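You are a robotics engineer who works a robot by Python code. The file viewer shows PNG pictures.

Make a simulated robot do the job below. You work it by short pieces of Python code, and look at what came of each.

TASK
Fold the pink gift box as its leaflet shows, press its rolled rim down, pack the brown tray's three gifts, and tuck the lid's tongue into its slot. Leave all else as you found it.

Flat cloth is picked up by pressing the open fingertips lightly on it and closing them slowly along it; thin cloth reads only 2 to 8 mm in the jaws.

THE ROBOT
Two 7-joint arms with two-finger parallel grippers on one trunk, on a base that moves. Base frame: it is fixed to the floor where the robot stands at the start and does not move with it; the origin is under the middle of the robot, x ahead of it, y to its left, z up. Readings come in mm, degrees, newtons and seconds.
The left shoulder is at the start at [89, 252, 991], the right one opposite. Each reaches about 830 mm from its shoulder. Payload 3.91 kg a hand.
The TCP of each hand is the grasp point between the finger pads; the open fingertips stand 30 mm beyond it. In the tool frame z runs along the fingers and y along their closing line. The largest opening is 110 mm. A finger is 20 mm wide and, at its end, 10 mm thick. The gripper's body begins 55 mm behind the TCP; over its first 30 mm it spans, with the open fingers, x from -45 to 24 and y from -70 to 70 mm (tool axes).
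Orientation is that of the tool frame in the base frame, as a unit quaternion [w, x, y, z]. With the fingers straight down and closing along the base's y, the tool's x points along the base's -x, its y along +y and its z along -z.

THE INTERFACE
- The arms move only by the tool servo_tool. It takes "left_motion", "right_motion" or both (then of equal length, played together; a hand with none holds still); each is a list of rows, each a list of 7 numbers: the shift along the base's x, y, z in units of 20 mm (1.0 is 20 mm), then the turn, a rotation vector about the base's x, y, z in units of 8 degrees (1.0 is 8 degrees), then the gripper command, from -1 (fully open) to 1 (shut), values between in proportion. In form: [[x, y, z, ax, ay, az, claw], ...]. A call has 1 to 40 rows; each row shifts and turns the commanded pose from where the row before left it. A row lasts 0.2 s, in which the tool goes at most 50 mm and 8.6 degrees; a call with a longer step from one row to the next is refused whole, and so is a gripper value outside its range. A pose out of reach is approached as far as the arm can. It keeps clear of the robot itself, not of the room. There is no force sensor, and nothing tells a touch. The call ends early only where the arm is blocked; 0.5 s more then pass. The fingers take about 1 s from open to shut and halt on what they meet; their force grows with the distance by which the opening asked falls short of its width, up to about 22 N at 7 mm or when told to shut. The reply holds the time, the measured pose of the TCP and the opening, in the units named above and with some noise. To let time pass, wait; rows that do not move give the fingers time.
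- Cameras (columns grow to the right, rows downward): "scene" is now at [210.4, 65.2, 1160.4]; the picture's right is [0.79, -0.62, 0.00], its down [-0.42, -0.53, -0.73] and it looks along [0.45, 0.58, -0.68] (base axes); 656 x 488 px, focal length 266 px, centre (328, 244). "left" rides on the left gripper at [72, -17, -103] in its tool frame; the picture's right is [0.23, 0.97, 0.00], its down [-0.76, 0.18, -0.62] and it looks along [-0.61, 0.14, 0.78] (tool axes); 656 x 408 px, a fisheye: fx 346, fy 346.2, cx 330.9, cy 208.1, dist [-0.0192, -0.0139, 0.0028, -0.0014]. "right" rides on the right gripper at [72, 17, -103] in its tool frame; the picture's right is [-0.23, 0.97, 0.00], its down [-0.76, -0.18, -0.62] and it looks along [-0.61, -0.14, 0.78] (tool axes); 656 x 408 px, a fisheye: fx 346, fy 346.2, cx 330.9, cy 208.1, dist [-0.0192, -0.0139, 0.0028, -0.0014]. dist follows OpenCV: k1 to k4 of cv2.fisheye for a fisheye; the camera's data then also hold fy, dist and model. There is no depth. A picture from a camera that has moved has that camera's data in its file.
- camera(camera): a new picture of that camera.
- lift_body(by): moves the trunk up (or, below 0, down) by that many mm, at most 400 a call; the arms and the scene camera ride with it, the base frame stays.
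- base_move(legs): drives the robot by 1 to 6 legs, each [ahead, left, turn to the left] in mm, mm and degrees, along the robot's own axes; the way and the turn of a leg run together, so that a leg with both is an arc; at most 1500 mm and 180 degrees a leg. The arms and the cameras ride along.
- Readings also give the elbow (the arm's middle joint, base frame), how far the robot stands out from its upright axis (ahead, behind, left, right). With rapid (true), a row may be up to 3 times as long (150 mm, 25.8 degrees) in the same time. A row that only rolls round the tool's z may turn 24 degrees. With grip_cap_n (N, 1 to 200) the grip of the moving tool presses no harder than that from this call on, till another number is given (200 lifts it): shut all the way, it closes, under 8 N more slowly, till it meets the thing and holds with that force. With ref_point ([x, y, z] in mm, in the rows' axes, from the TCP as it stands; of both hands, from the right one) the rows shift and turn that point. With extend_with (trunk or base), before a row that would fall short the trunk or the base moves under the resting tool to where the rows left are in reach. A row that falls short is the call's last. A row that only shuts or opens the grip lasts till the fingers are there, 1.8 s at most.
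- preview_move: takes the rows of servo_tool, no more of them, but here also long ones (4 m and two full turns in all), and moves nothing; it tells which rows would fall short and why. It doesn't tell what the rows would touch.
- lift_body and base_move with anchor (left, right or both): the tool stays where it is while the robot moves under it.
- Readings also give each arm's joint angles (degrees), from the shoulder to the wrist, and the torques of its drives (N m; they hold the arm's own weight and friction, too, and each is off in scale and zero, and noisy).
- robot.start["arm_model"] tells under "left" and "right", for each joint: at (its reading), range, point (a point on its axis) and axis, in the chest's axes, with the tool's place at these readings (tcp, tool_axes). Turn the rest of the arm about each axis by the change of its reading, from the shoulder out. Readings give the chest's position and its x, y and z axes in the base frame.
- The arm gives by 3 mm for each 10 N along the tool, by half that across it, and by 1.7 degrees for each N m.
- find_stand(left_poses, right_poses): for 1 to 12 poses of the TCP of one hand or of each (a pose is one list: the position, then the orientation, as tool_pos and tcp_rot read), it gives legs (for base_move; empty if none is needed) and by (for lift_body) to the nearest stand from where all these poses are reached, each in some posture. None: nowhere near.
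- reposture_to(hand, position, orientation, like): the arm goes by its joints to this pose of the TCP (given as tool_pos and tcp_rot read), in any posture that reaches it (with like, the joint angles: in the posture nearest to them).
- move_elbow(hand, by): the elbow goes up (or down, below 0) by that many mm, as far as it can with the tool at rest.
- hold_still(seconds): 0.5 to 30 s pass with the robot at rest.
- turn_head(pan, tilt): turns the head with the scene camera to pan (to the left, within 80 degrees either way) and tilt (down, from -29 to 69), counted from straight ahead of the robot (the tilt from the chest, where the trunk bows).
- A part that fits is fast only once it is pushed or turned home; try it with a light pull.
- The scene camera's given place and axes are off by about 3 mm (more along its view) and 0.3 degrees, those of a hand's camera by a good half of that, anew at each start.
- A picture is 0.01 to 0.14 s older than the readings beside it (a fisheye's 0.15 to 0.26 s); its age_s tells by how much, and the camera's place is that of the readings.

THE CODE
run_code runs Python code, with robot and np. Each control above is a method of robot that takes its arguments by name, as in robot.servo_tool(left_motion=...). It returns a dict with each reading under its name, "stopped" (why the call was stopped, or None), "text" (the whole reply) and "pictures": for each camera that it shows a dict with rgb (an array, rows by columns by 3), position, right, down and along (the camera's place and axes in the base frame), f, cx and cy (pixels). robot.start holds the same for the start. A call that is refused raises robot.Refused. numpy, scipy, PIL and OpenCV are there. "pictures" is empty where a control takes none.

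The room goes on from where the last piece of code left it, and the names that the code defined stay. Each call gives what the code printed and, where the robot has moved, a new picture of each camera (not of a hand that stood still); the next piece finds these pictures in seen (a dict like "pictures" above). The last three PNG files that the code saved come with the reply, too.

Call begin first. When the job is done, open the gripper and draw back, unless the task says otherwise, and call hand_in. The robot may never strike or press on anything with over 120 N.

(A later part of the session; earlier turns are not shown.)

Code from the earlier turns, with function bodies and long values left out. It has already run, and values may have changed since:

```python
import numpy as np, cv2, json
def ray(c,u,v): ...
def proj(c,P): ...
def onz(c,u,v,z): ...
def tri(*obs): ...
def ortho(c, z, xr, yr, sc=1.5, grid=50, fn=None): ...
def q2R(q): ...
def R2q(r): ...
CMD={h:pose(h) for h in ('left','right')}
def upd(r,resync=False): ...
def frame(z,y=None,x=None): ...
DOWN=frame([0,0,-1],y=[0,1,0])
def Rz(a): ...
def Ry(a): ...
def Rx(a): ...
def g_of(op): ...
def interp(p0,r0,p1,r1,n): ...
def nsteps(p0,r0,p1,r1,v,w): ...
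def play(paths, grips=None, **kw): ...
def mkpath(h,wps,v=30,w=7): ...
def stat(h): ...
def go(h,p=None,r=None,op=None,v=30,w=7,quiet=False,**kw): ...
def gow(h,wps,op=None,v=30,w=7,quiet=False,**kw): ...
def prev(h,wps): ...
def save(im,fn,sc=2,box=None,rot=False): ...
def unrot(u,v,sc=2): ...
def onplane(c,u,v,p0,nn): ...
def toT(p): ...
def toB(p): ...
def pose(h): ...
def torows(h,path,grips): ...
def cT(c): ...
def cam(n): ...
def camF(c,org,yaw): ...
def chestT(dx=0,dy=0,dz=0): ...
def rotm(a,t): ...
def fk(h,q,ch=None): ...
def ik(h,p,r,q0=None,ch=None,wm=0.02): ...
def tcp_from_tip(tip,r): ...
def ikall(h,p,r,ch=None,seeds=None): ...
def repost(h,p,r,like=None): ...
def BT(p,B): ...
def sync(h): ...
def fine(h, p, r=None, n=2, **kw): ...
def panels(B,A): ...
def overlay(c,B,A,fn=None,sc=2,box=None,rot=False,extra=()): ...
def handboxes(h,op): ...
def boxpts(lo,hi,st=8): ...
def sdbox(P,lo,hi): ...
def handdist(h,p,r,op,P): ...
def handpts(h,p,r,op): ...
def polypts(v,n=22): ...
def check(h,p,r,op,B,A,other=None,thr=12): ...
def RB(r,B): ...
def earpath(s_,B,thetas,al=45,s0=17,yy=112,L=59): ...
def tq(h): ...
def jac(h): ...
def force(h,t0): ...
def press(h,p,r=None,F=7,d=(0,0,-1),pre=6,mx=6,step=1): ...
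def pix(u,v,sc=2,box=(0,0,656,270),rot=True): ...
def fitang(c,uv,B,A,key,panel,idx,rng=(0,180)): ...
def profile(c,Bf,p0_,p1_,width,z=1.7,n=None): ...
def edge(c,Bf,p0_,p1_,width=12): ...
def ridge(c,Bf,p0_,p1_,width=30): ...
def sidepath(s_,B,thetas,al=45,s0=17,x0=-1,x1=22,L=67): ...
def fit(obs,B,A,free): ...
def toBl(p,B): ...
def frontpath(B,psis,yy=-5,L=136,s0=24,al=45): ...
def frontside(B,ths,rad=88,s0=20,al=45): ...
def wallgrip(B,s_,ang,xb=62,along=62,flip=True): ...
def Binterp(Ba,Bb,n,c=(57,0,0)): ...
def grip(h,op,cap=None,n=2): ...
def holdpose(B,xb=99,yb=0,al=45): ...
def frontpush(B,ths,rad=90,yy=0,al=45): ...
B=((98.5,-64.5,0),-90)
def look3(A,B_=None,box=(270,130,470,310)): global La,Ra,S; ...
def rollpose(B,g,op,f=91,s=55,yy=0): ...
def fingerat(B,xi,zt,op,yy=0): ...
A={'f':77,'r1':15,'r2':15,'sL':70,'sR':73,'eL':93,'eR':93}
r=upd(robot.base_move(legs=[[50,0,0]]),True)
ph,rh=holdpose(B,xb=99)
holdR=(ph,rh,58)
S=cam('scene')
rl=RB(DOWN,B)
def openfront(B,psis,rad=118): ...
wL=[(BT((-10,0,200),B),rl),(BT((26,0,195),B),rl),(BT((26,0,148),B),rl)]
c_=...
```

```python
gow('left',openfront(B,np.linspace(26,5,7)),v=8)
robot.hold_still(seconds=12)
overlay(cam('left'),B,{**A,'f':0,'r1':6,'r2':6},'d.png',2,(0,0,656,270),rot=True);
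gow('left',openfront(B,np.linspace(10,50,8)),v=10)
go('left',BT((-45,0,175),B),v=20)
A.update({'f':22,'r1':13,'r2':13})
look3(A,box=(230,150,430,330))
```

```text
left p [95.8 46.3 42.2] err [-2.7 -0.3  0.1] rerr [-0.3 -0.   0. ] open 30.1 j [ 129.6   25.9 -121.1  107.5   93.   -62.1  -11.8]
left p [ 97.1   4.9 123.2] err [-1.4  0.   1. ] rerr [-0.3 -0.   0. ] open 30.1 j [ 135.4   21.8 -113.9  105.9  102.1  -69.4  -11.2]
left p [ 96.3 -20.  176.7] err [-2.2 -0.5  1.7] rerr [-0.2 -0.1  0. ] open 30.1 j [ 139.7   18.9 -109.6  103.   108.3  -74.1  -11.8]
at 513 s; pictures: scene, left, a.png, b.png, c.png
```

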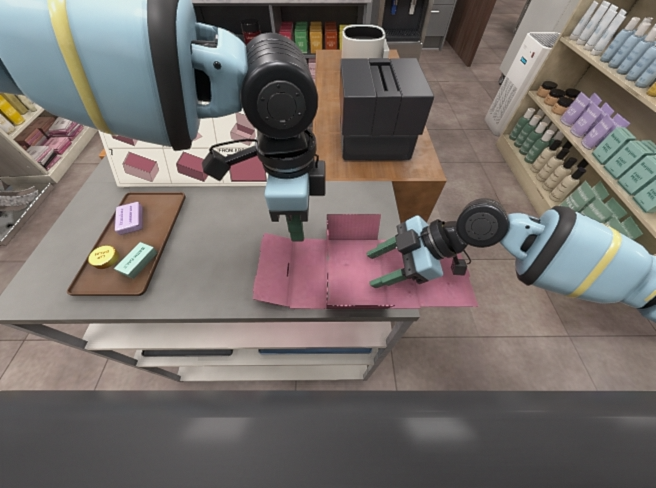

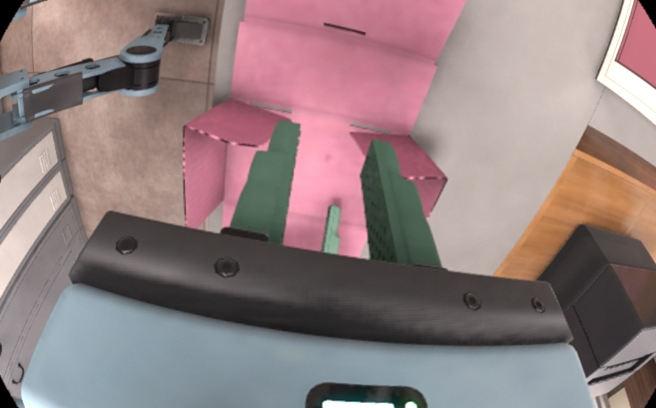

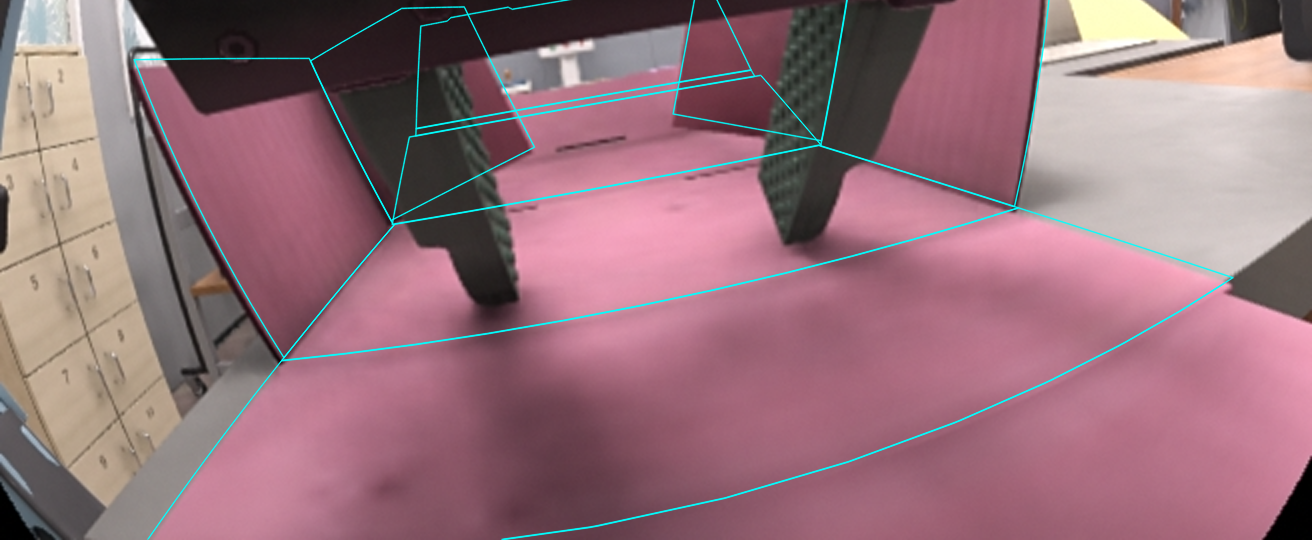

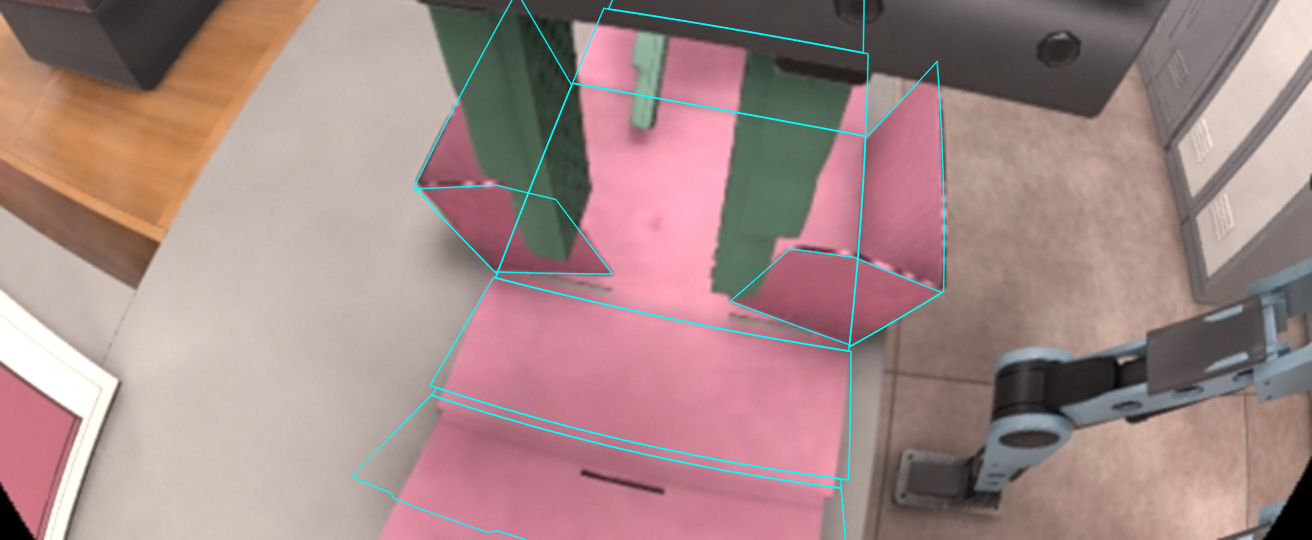

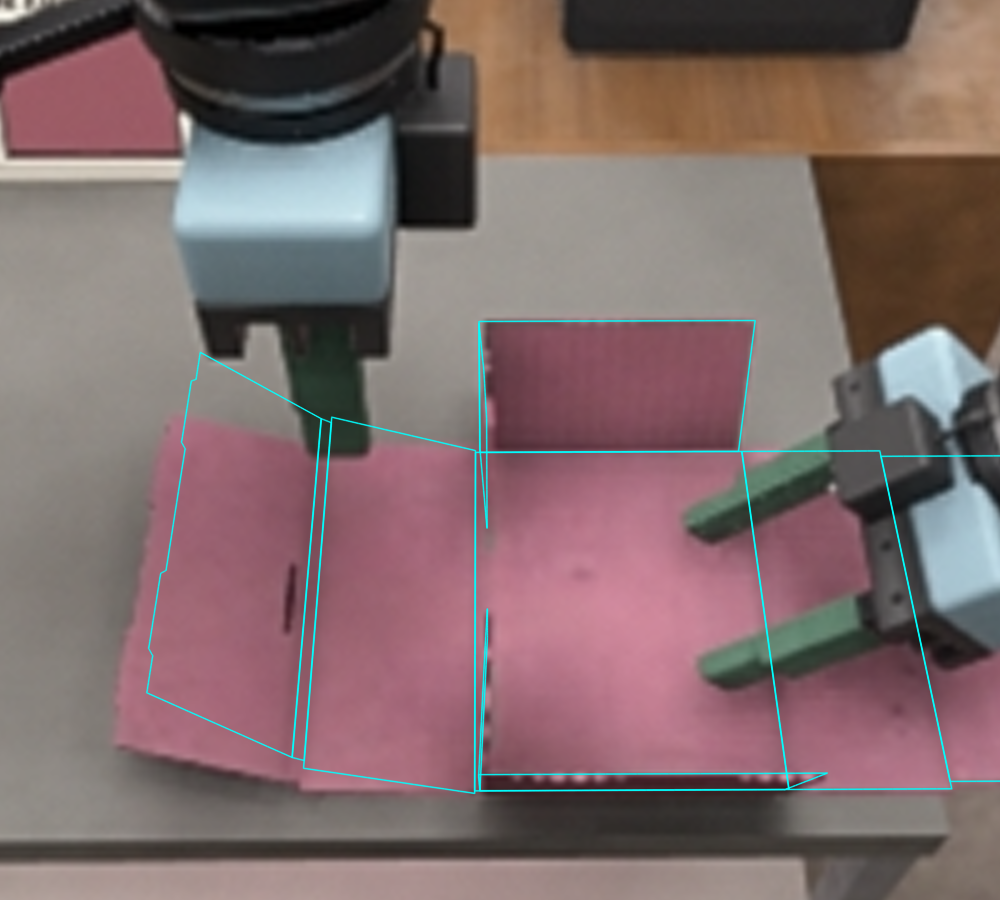

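```python
A.update({'f':3,'r1':11,'r2':10,'eL':95,'eR':93})
CMD['left']=(CMD['left'][0]+np.array([-1.7,-0.2,0.8]),CMD['left'][1])
def eargrip(B,s_,sd,e,tau=10,au=60,aw=36,back=0):
    t=np.radians(sd);u=np.array([0,s_*np.cos(t),np.sin(t)]);nn=np.array([0,-s_*np.sin(t),np.cos(t)])
    w=-np.cos(np.radians(e))*np.array([1.,0,0])+np.sin(np.radians(e))*nn
    z=-(np.cos(np.radians(tau))*u+np.sin(np.radians(tau))*w)
    r=frame(z,x=w)
    return BT(np.array([-1.5,s_*80,0.9])+au*u+aw*w-back*z,B),RB(r,B)
seqF=[(70,95),(72,60),(76,30),(82,10),(90,3),(105,2),(116,2),(90,2),(88,60),(88,112)]
for s_,key in((1,'L'),(-1,'R')):
    for sd,e in seqF:
        p,r=eargrip(B,s_,sd,e)
        print(key,sd,e,[c for c in check('left',p,r,2,B,{**A,'s'+key:sd,'e'+key:e},holdR,thr=10) if not c.startswith('ear'+key)],[c for c in check('right',*holdR,B,{**A,'s'+key:sd,'e'+key:e},thr=10) if c.startswith('side')])
    prev('left',[eargrip(B,s_,70,95,back=60)]+[eargrip(B,s_,*a) for a in seqF]);
```

```text
L 70 95 ['OTHER body 52'] []
L 72 60 ['OTHER body 69'] []
L 76 30 ['OTHER body 94'] []
L 82 10 ['OTHER tip- 111'] []
L 90 3 ['OTHER tip- 112'] []
L 105 2 ['OTHER tip- 110'] []
L 116 2 ['earR~body 8.9', 'OTHER tip+ 107'] ['sideL~fin- 9.2']
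L 90 2 ['OTHER tip- 112'] []
L 88 60 ['OTHER body 66'] []
L 88 112 ['OTHER body 33'] []
every row is in reach
R 70 95 ['OTHER body 52'] []
R 72 60 ['OTHER body 69'] []
R 76 30 ['OTHER body 94'] []
R 82 10 ['OTHER tip+ 111'] []
R 90 3 ['OTHER tip+ 112'] []
R 105 2 ['OTHER tip+ 110'] []
R 116 2 ['OTHER tip- 107'] ['sideR~fin+ 9.2']
R 90 2 ['OTHER tip+ 112'] []
R 88 60 ['OTHER body 66'] []
R 88 112 ['OTHER body 33'] []
every row is in reach
at 513 s; pictures: scene
```

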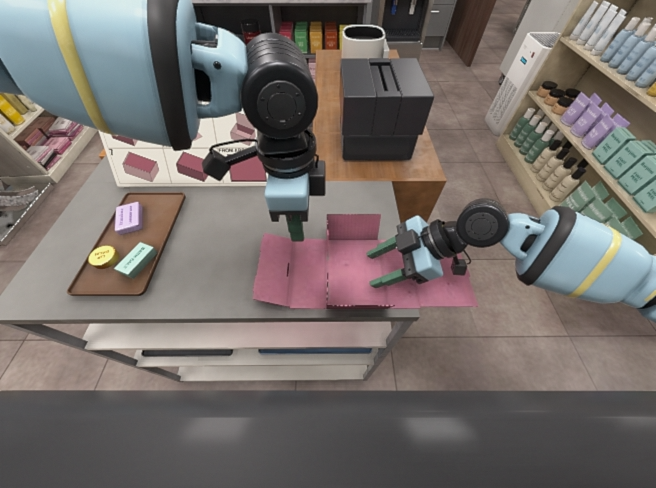

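```python
gow('left',[eargrip(B,1,70,95,back=75)],op=24);gow('left',[eargrip(B,1,70,95)],v=8)
look3(A,box=(230,150,430,330))
```

```text
left p [178.  -66.4 145.3] err [-0.4  0.9  1.9] rerr [ 0.1 -0.4  0.3] open 24.1 j [ 134.1    0.8 -118.9   66.1  126.   -78.5   59.8]
left p [164.2 -67.2  69.7] err [-1.1 -1.   0.2] rerr [ 0.1 -0.3  0.1] open 24.1 j [ 129.1    0.3 -123.6   69.4  123.4  -70.    61.6]
at 519 s; pictures: scene, left, a.png, b.png, c.png
```

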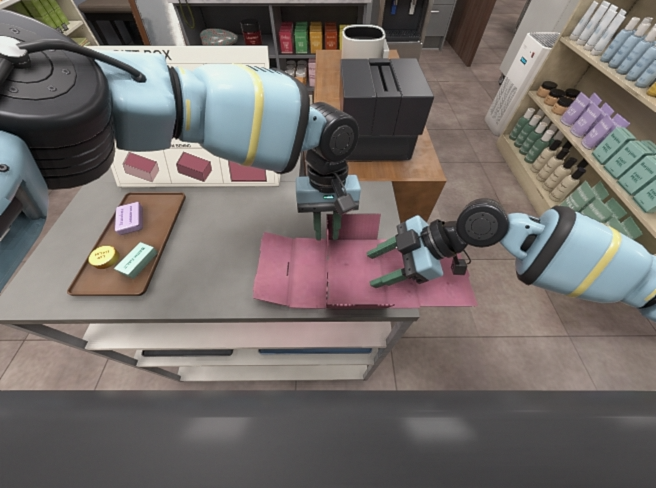

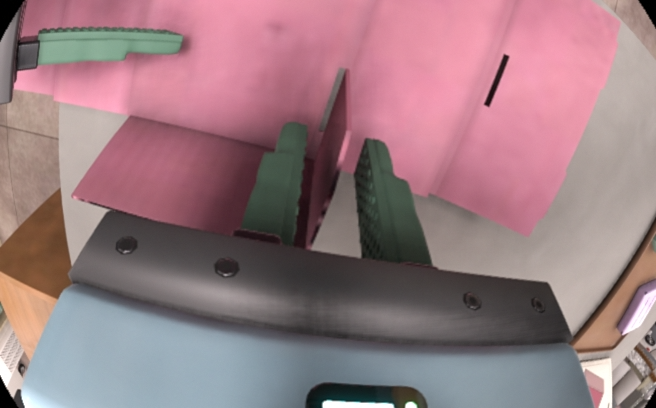

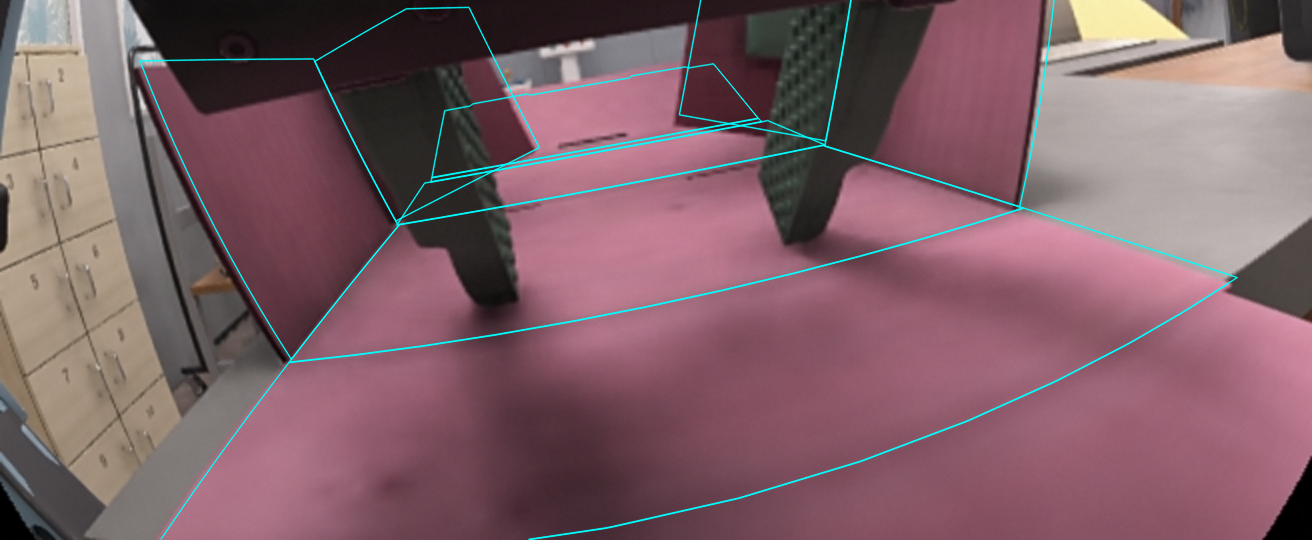

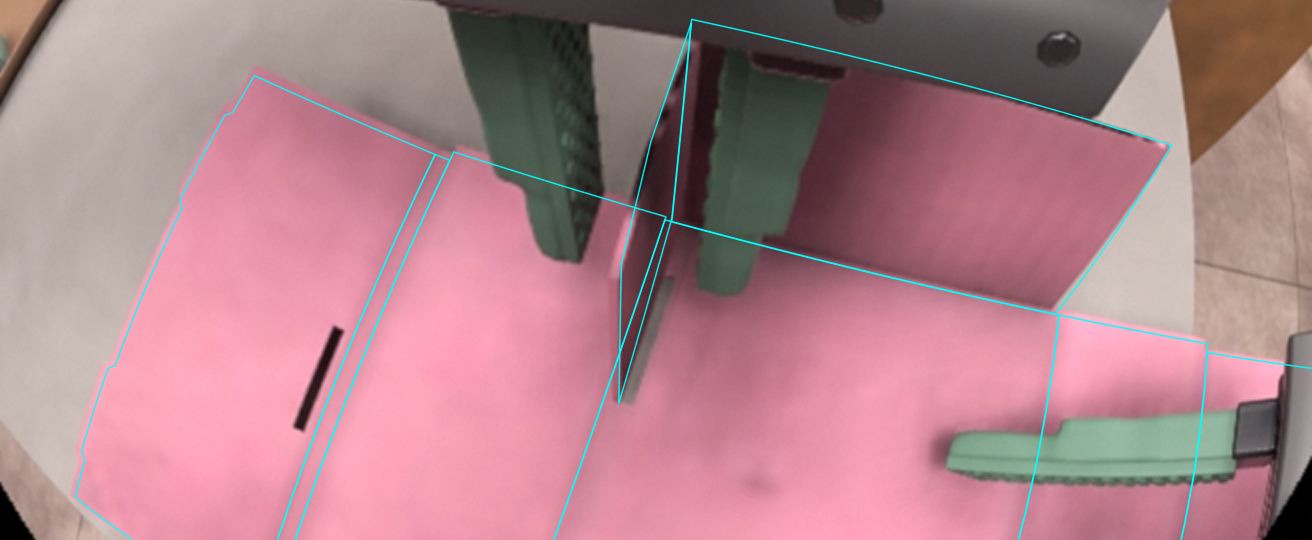

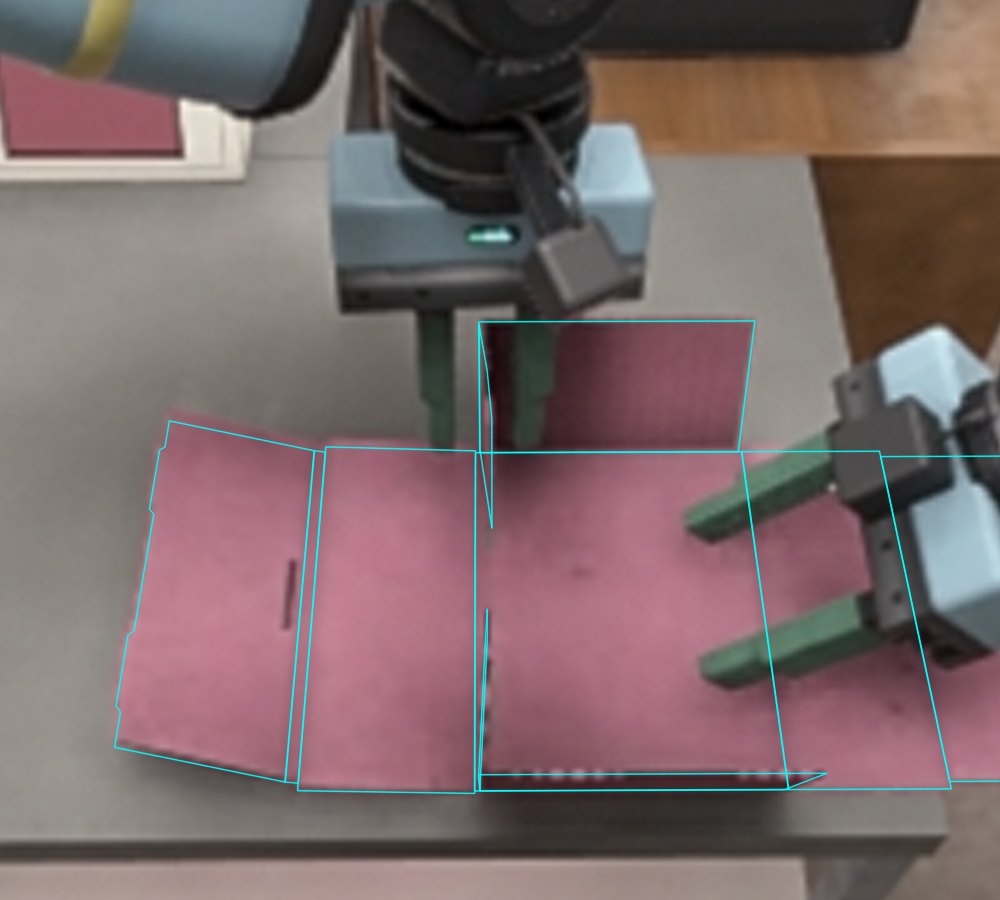

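```python
def earseq(h,B,s_,keys,step=3.5,**kw):
    path=[]
    for a,b in zip(keys[:-1],keys[1:]):
        n=max(1,int(np.ceil(np.hypot(b[0]-a[0],b[1]-a[1])/step)))
        path+=[eargrip(B,s_,a[0]+(b[0]-a[0])*i/n,a[1]+(b[1]-a[1])*i/n,**kw) for i in range(1,n+1)]
    play({h:path});stat(h)
grip('left',0,5)
earseq('left',B,1,[(70,95),(72,60),(76,30),(82,10),(90,3)])
A.update({'sL':90,'eL':3});look3(A,box=(230,150,430,330))
```

```text
left opening 2.3
left p [175.9 -26.3  62.3] err [-0.7  0.7  1.4] rerr [ 0.1 -0.3  0.1] open 1.8 j [ 124.6   16.9 -114.1   85.6  102.8  -59.5  -22.7]
at 528 s; pictures: scene, left, a.png, b.png, c.png
```

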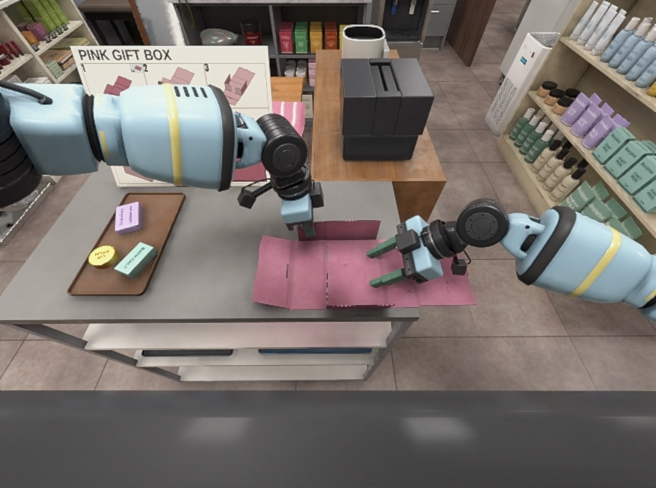

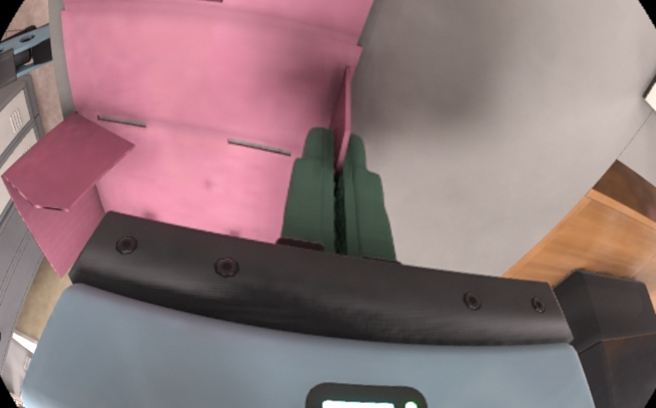

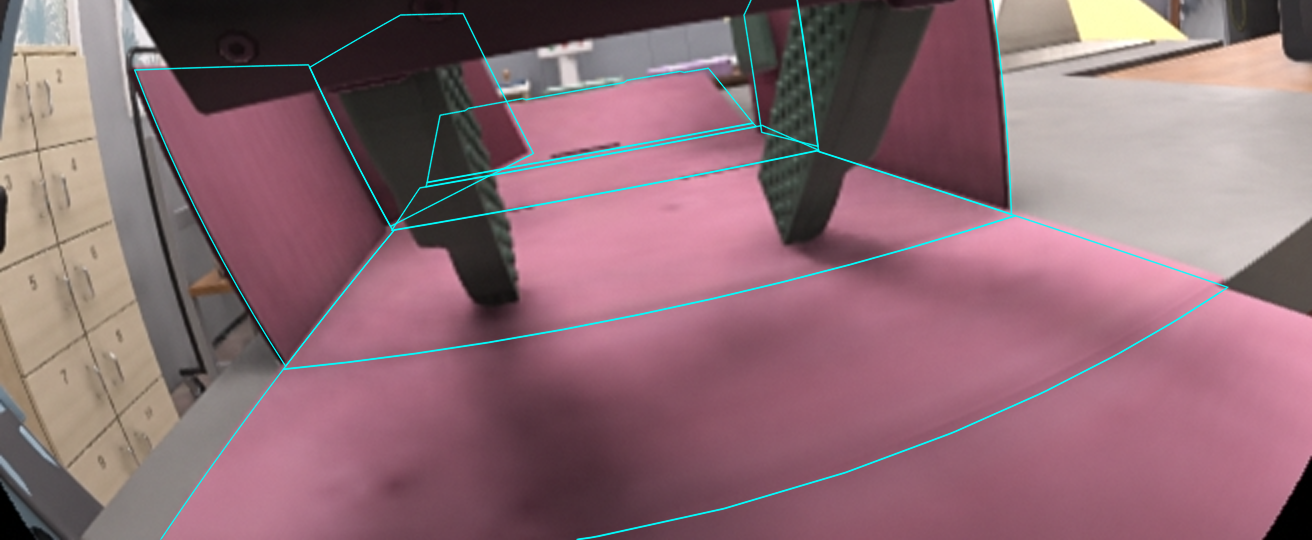

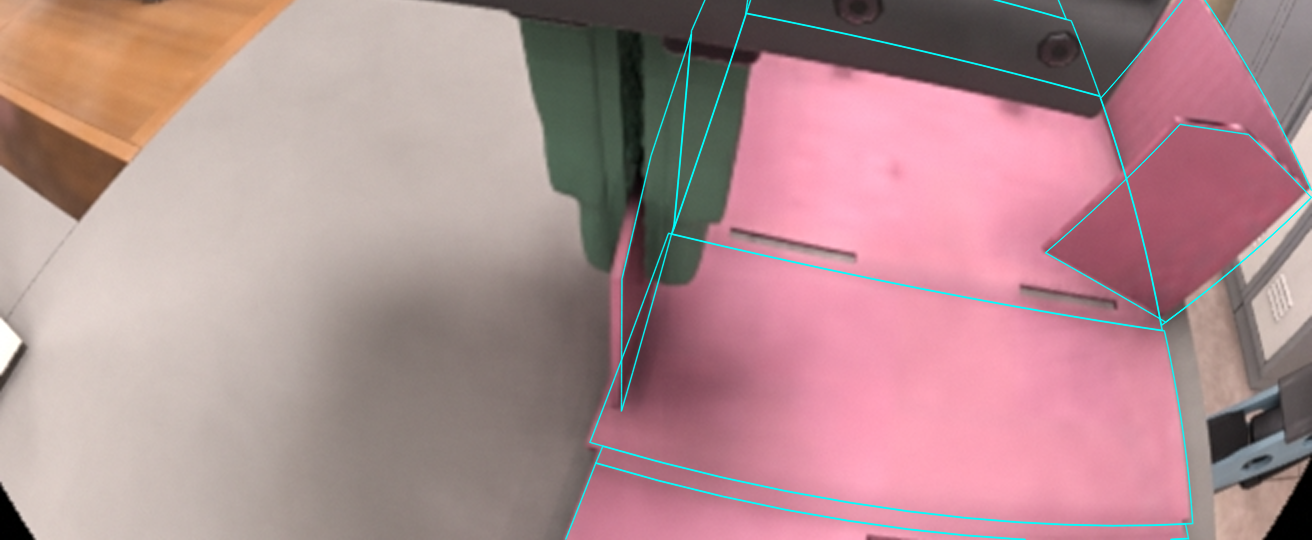

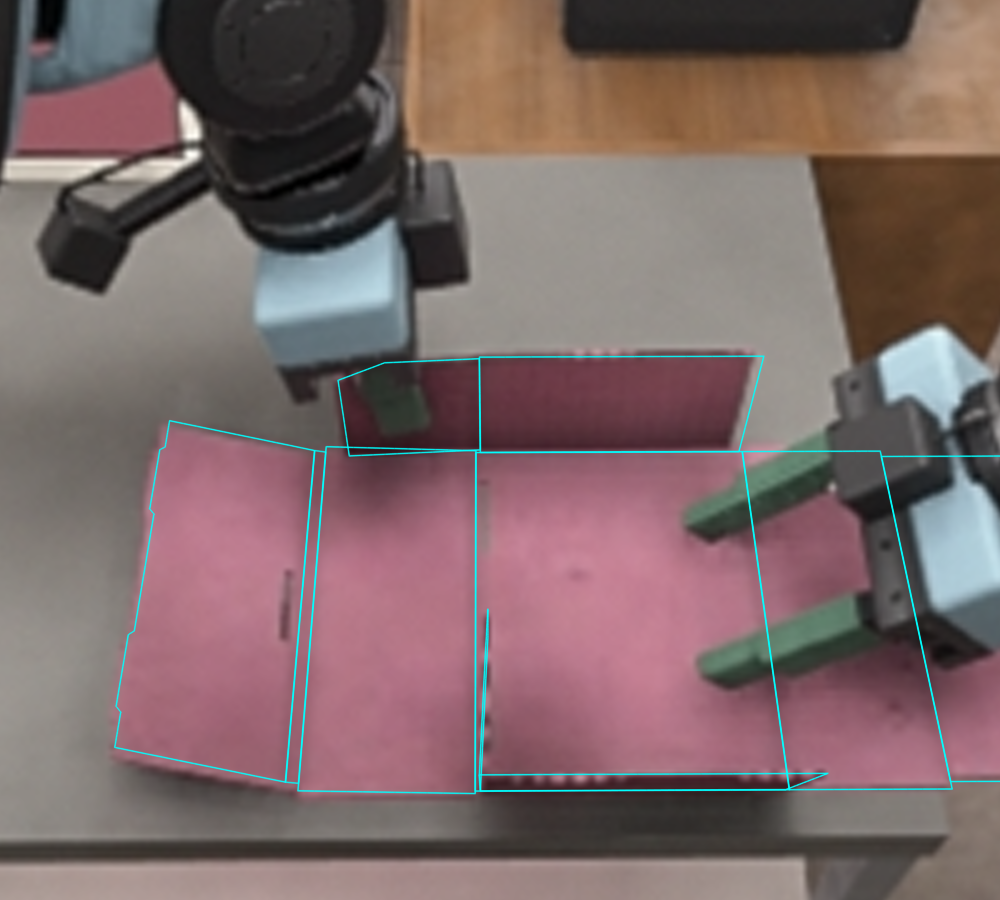

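```python
earseq('left',B,1,[(90,3),(100,2.5),(115,2.5)],step=2.5)
robot.hold_still(seconds=20)
overlay(cam('right'),B,{**A,'sL':115},'a.png',2,(0,0,656,270),rot=True);
earseq('left',B,1,[(115,2.5),(90,3)],step=2.5)
grip('left',24);robot.hold_still(seconds=2)
overlay(cam('right'),B,A,'b.png',2,(0,0,656,270),rot=True);
overlay(cam('left'),B,A,'c.png',2,(0,0,656,270),rot=True);
```

```text
left p [151.6 -27.7  56.2] err [-0.1 -0.7  1.6] rerr [-0.3  0.1 -0. ] open 1.8 j [ 129.7   18.7 -123.   108.3   60.9  -50.4   14.8]
left p [176.5 -26.9  61.4] err [-0.1  0.1  0.5] rerr [-0.3 -0.2 -0. ] open 1.8 j [ 124.3   16.8 -114.8   85.3  103.4  -58.5  -23.5]
left opening 23.9
at 556 s; pictures: scene, left, a.png, b.png, c.png
```

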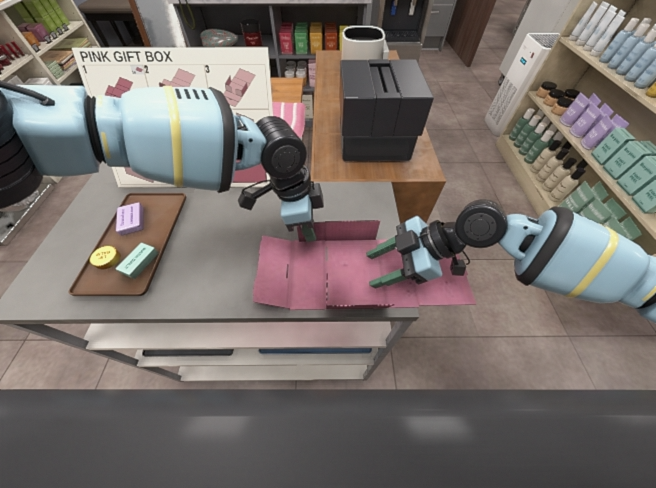

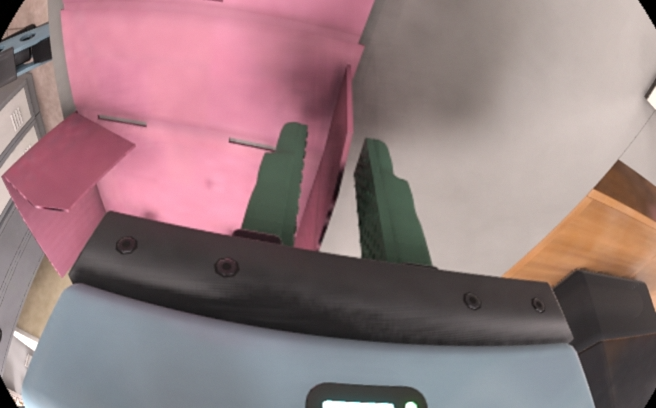

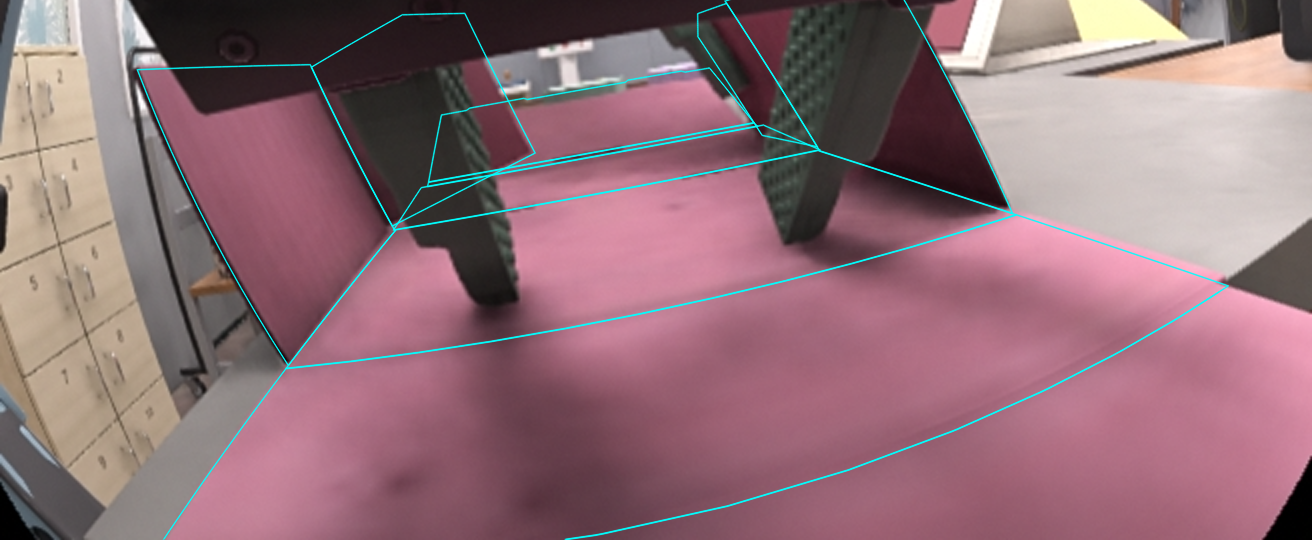

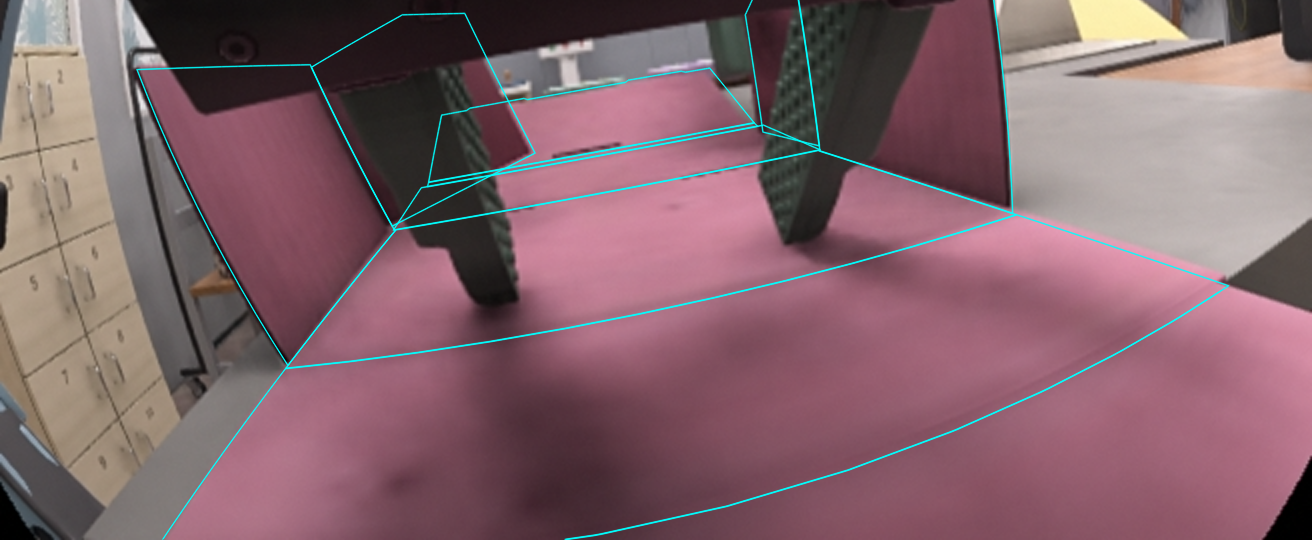

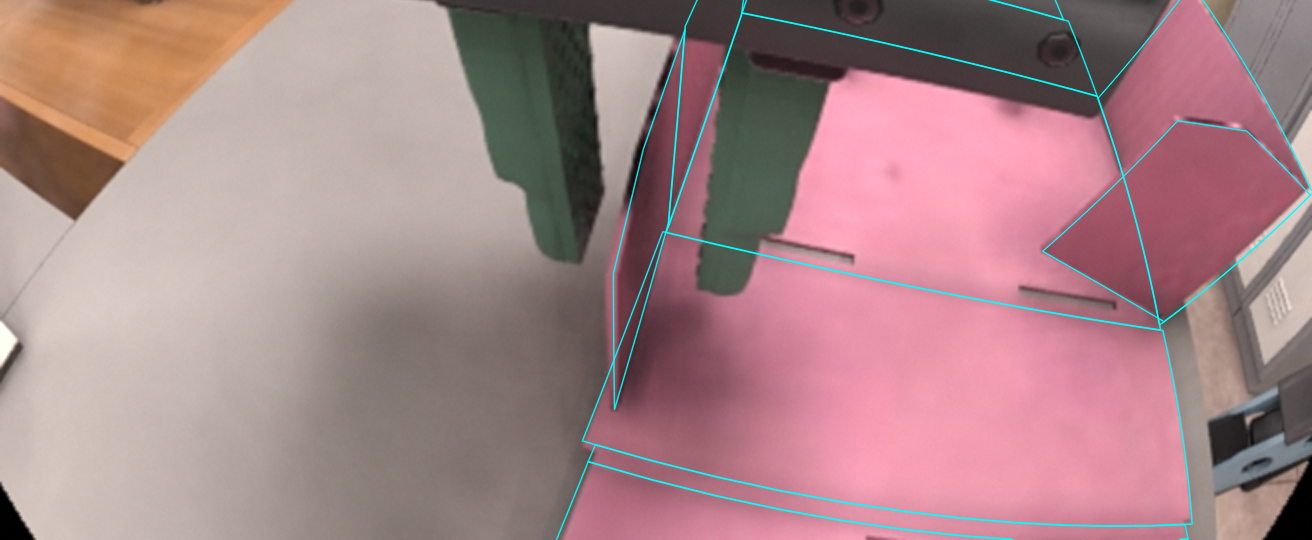

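```python
B=((98.0,-63.7,0),-89.4)
play({'left':[eargrip(B,1,90,2)]*2})
grip('left',0)
earseq('left',B,1,[(90,2),(89.5,60),(89.5,114)])
robot.hold_still(seconds=15)
earseq('left',B,1,[(89.5,114),(89.5,89)])
grip('left',24);robot.hold_still(seconds=1)
A.update({'sL':90,'eL':89});look3(A,box=(230,150,430,330))
```

```text
left opening 1.6
left p [146.2 -75.8  62. ] err [0.4 0.5 0.8] rerr [-0.  -0.2  0.1] open 1.7 j [ 133.8   -0.3 -125.8   87.3  100.7  -59.1  106.5]
left p [142.6 -61.2  61.7] err [ 0.1 -0.1  0.5] rerr [ 0.3 -0.1  0.1] open 1.7 j [ 134.1    4.4 -125.7   92.6   96.9  -55.1   83.7]
left opening 23.7
at 584 s; pictures: scene, left, a.png, b.png, c.png
```

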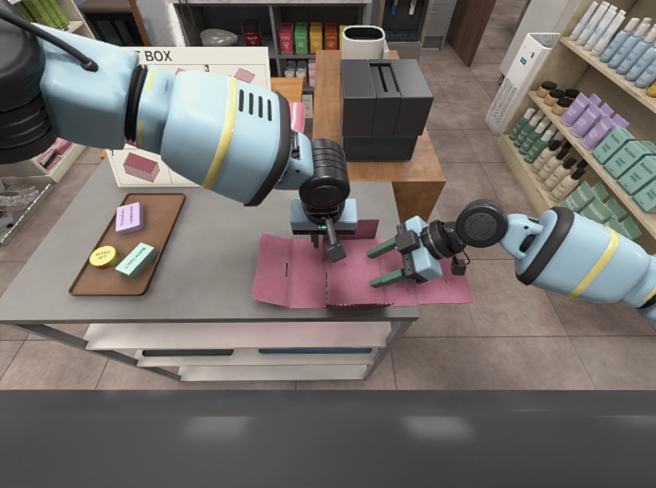

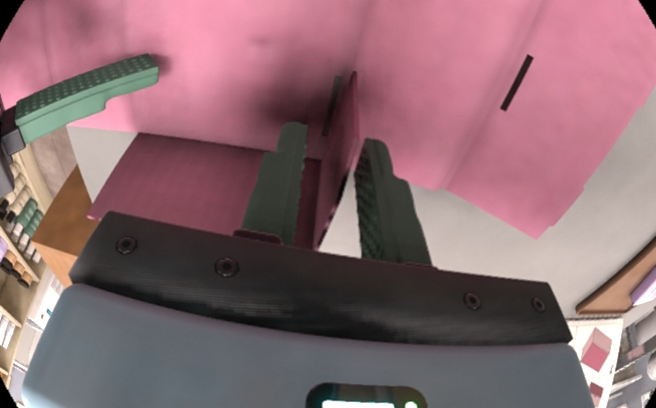

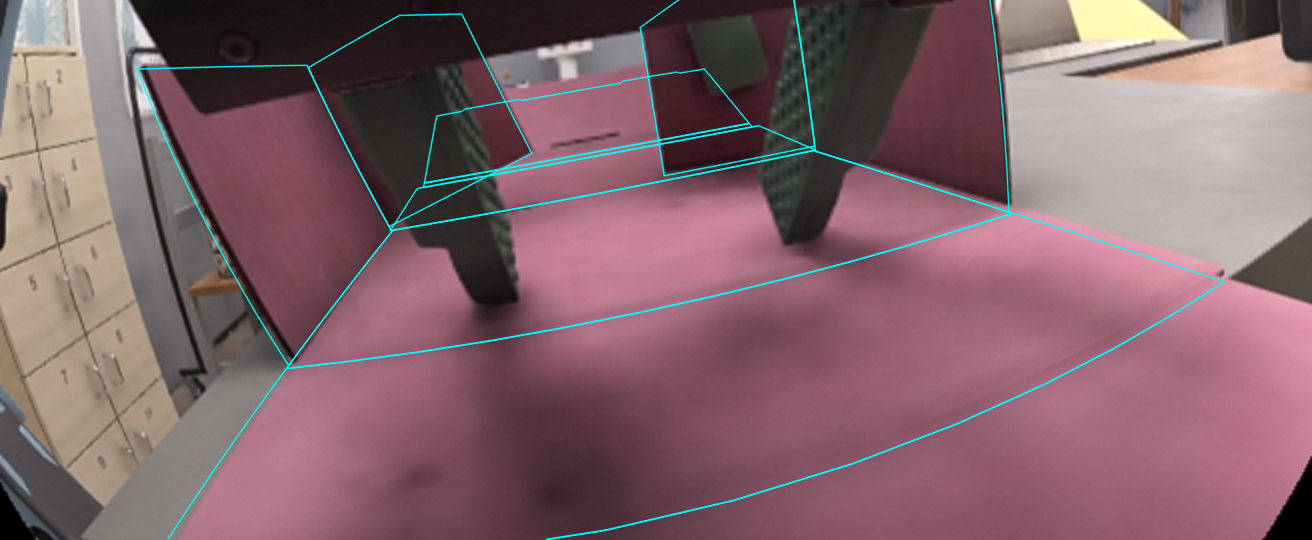

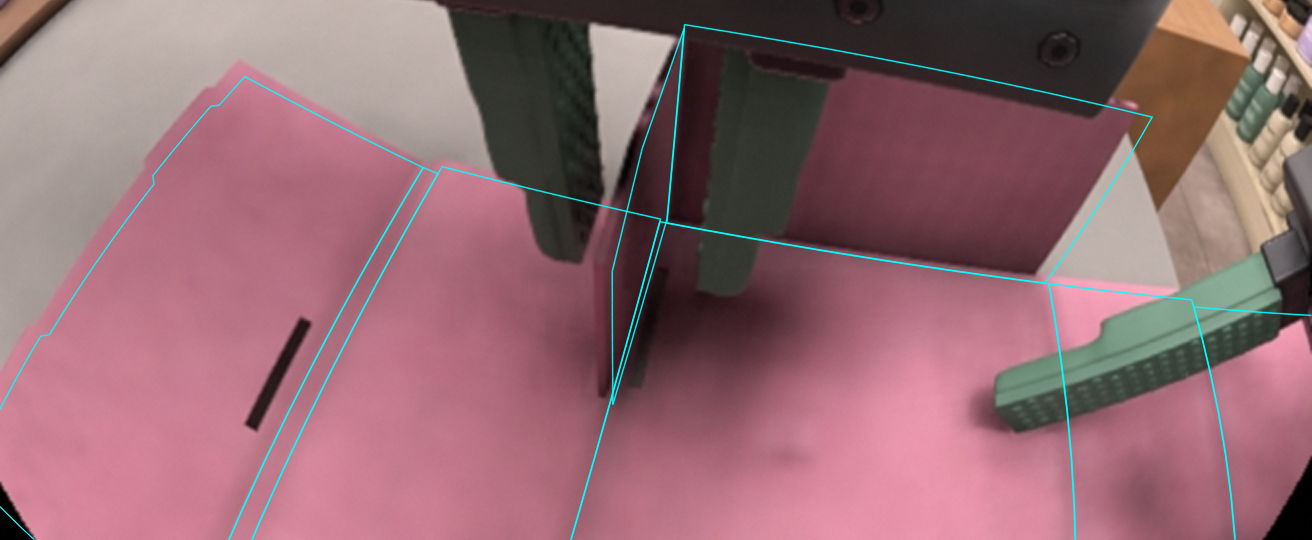

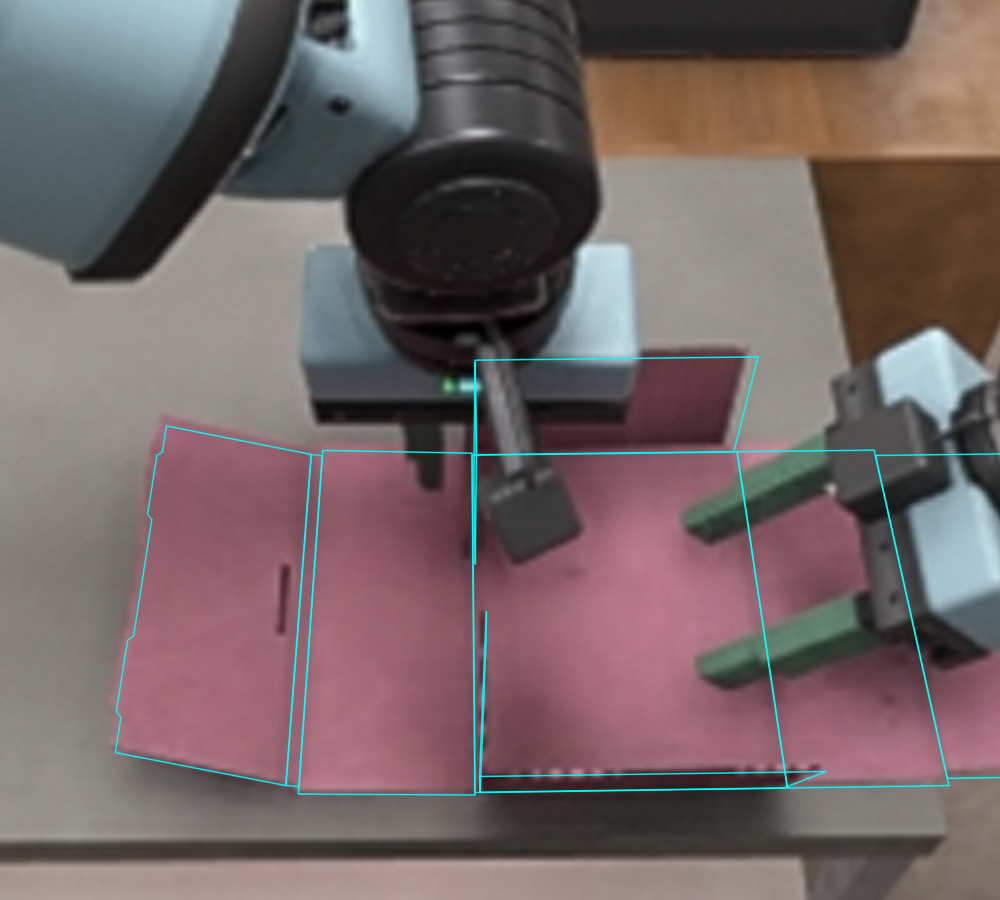

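```python
A['eL']=86
gow('left',[eargrip(B,1,89.5,89,back=70)],v=12)
gow('left',[(BT((-30,-10,150),B),RB(DOWN,B))])
robot.hold_still(seconds=0.5);La=cam('left')
ortho(camF(La,*B),1.7,(-90,60),(-110,110),5,grid=10,fn='a.png');
overlay(La,B,A,'b.png',2,(0,0,656,270),rot=True);
gow('left',[eargrip(B,-1,73,92,back=75)]);robot.hold_still(seconds=0.5)
overlay(cam('left'),B,A,'c.png',2,(0,0,656,270),rot=True);
```

```text
left p [130.8 -61.6 131.9] err [-0.1 -0.6  1.6] rerr [-0.4 -0.2  0.1] open 23.7 j [ 142.3    7.7 -120.8   97.8  102.7  -60.    82.6]
left p [ 87.7 -34.5 150.4] err [-0.  -0.7  0.4] rerr [-0.   0.3 -0. ] open 23.7 j [ 138.3   16.3 -111.6  103.5  106.8  -71.    -8.6]
left p [ 24.8 -63.3 143.5] err [-1.   1.4  0.3] rerr [ 0.  -0.2  0.2] open 23.7 j [ 136.    12.1 -107.2  115.8   94.2  -72.4  -79.7]
at 593 s; pictures: scene, left, a.png, b.png, c.png
```

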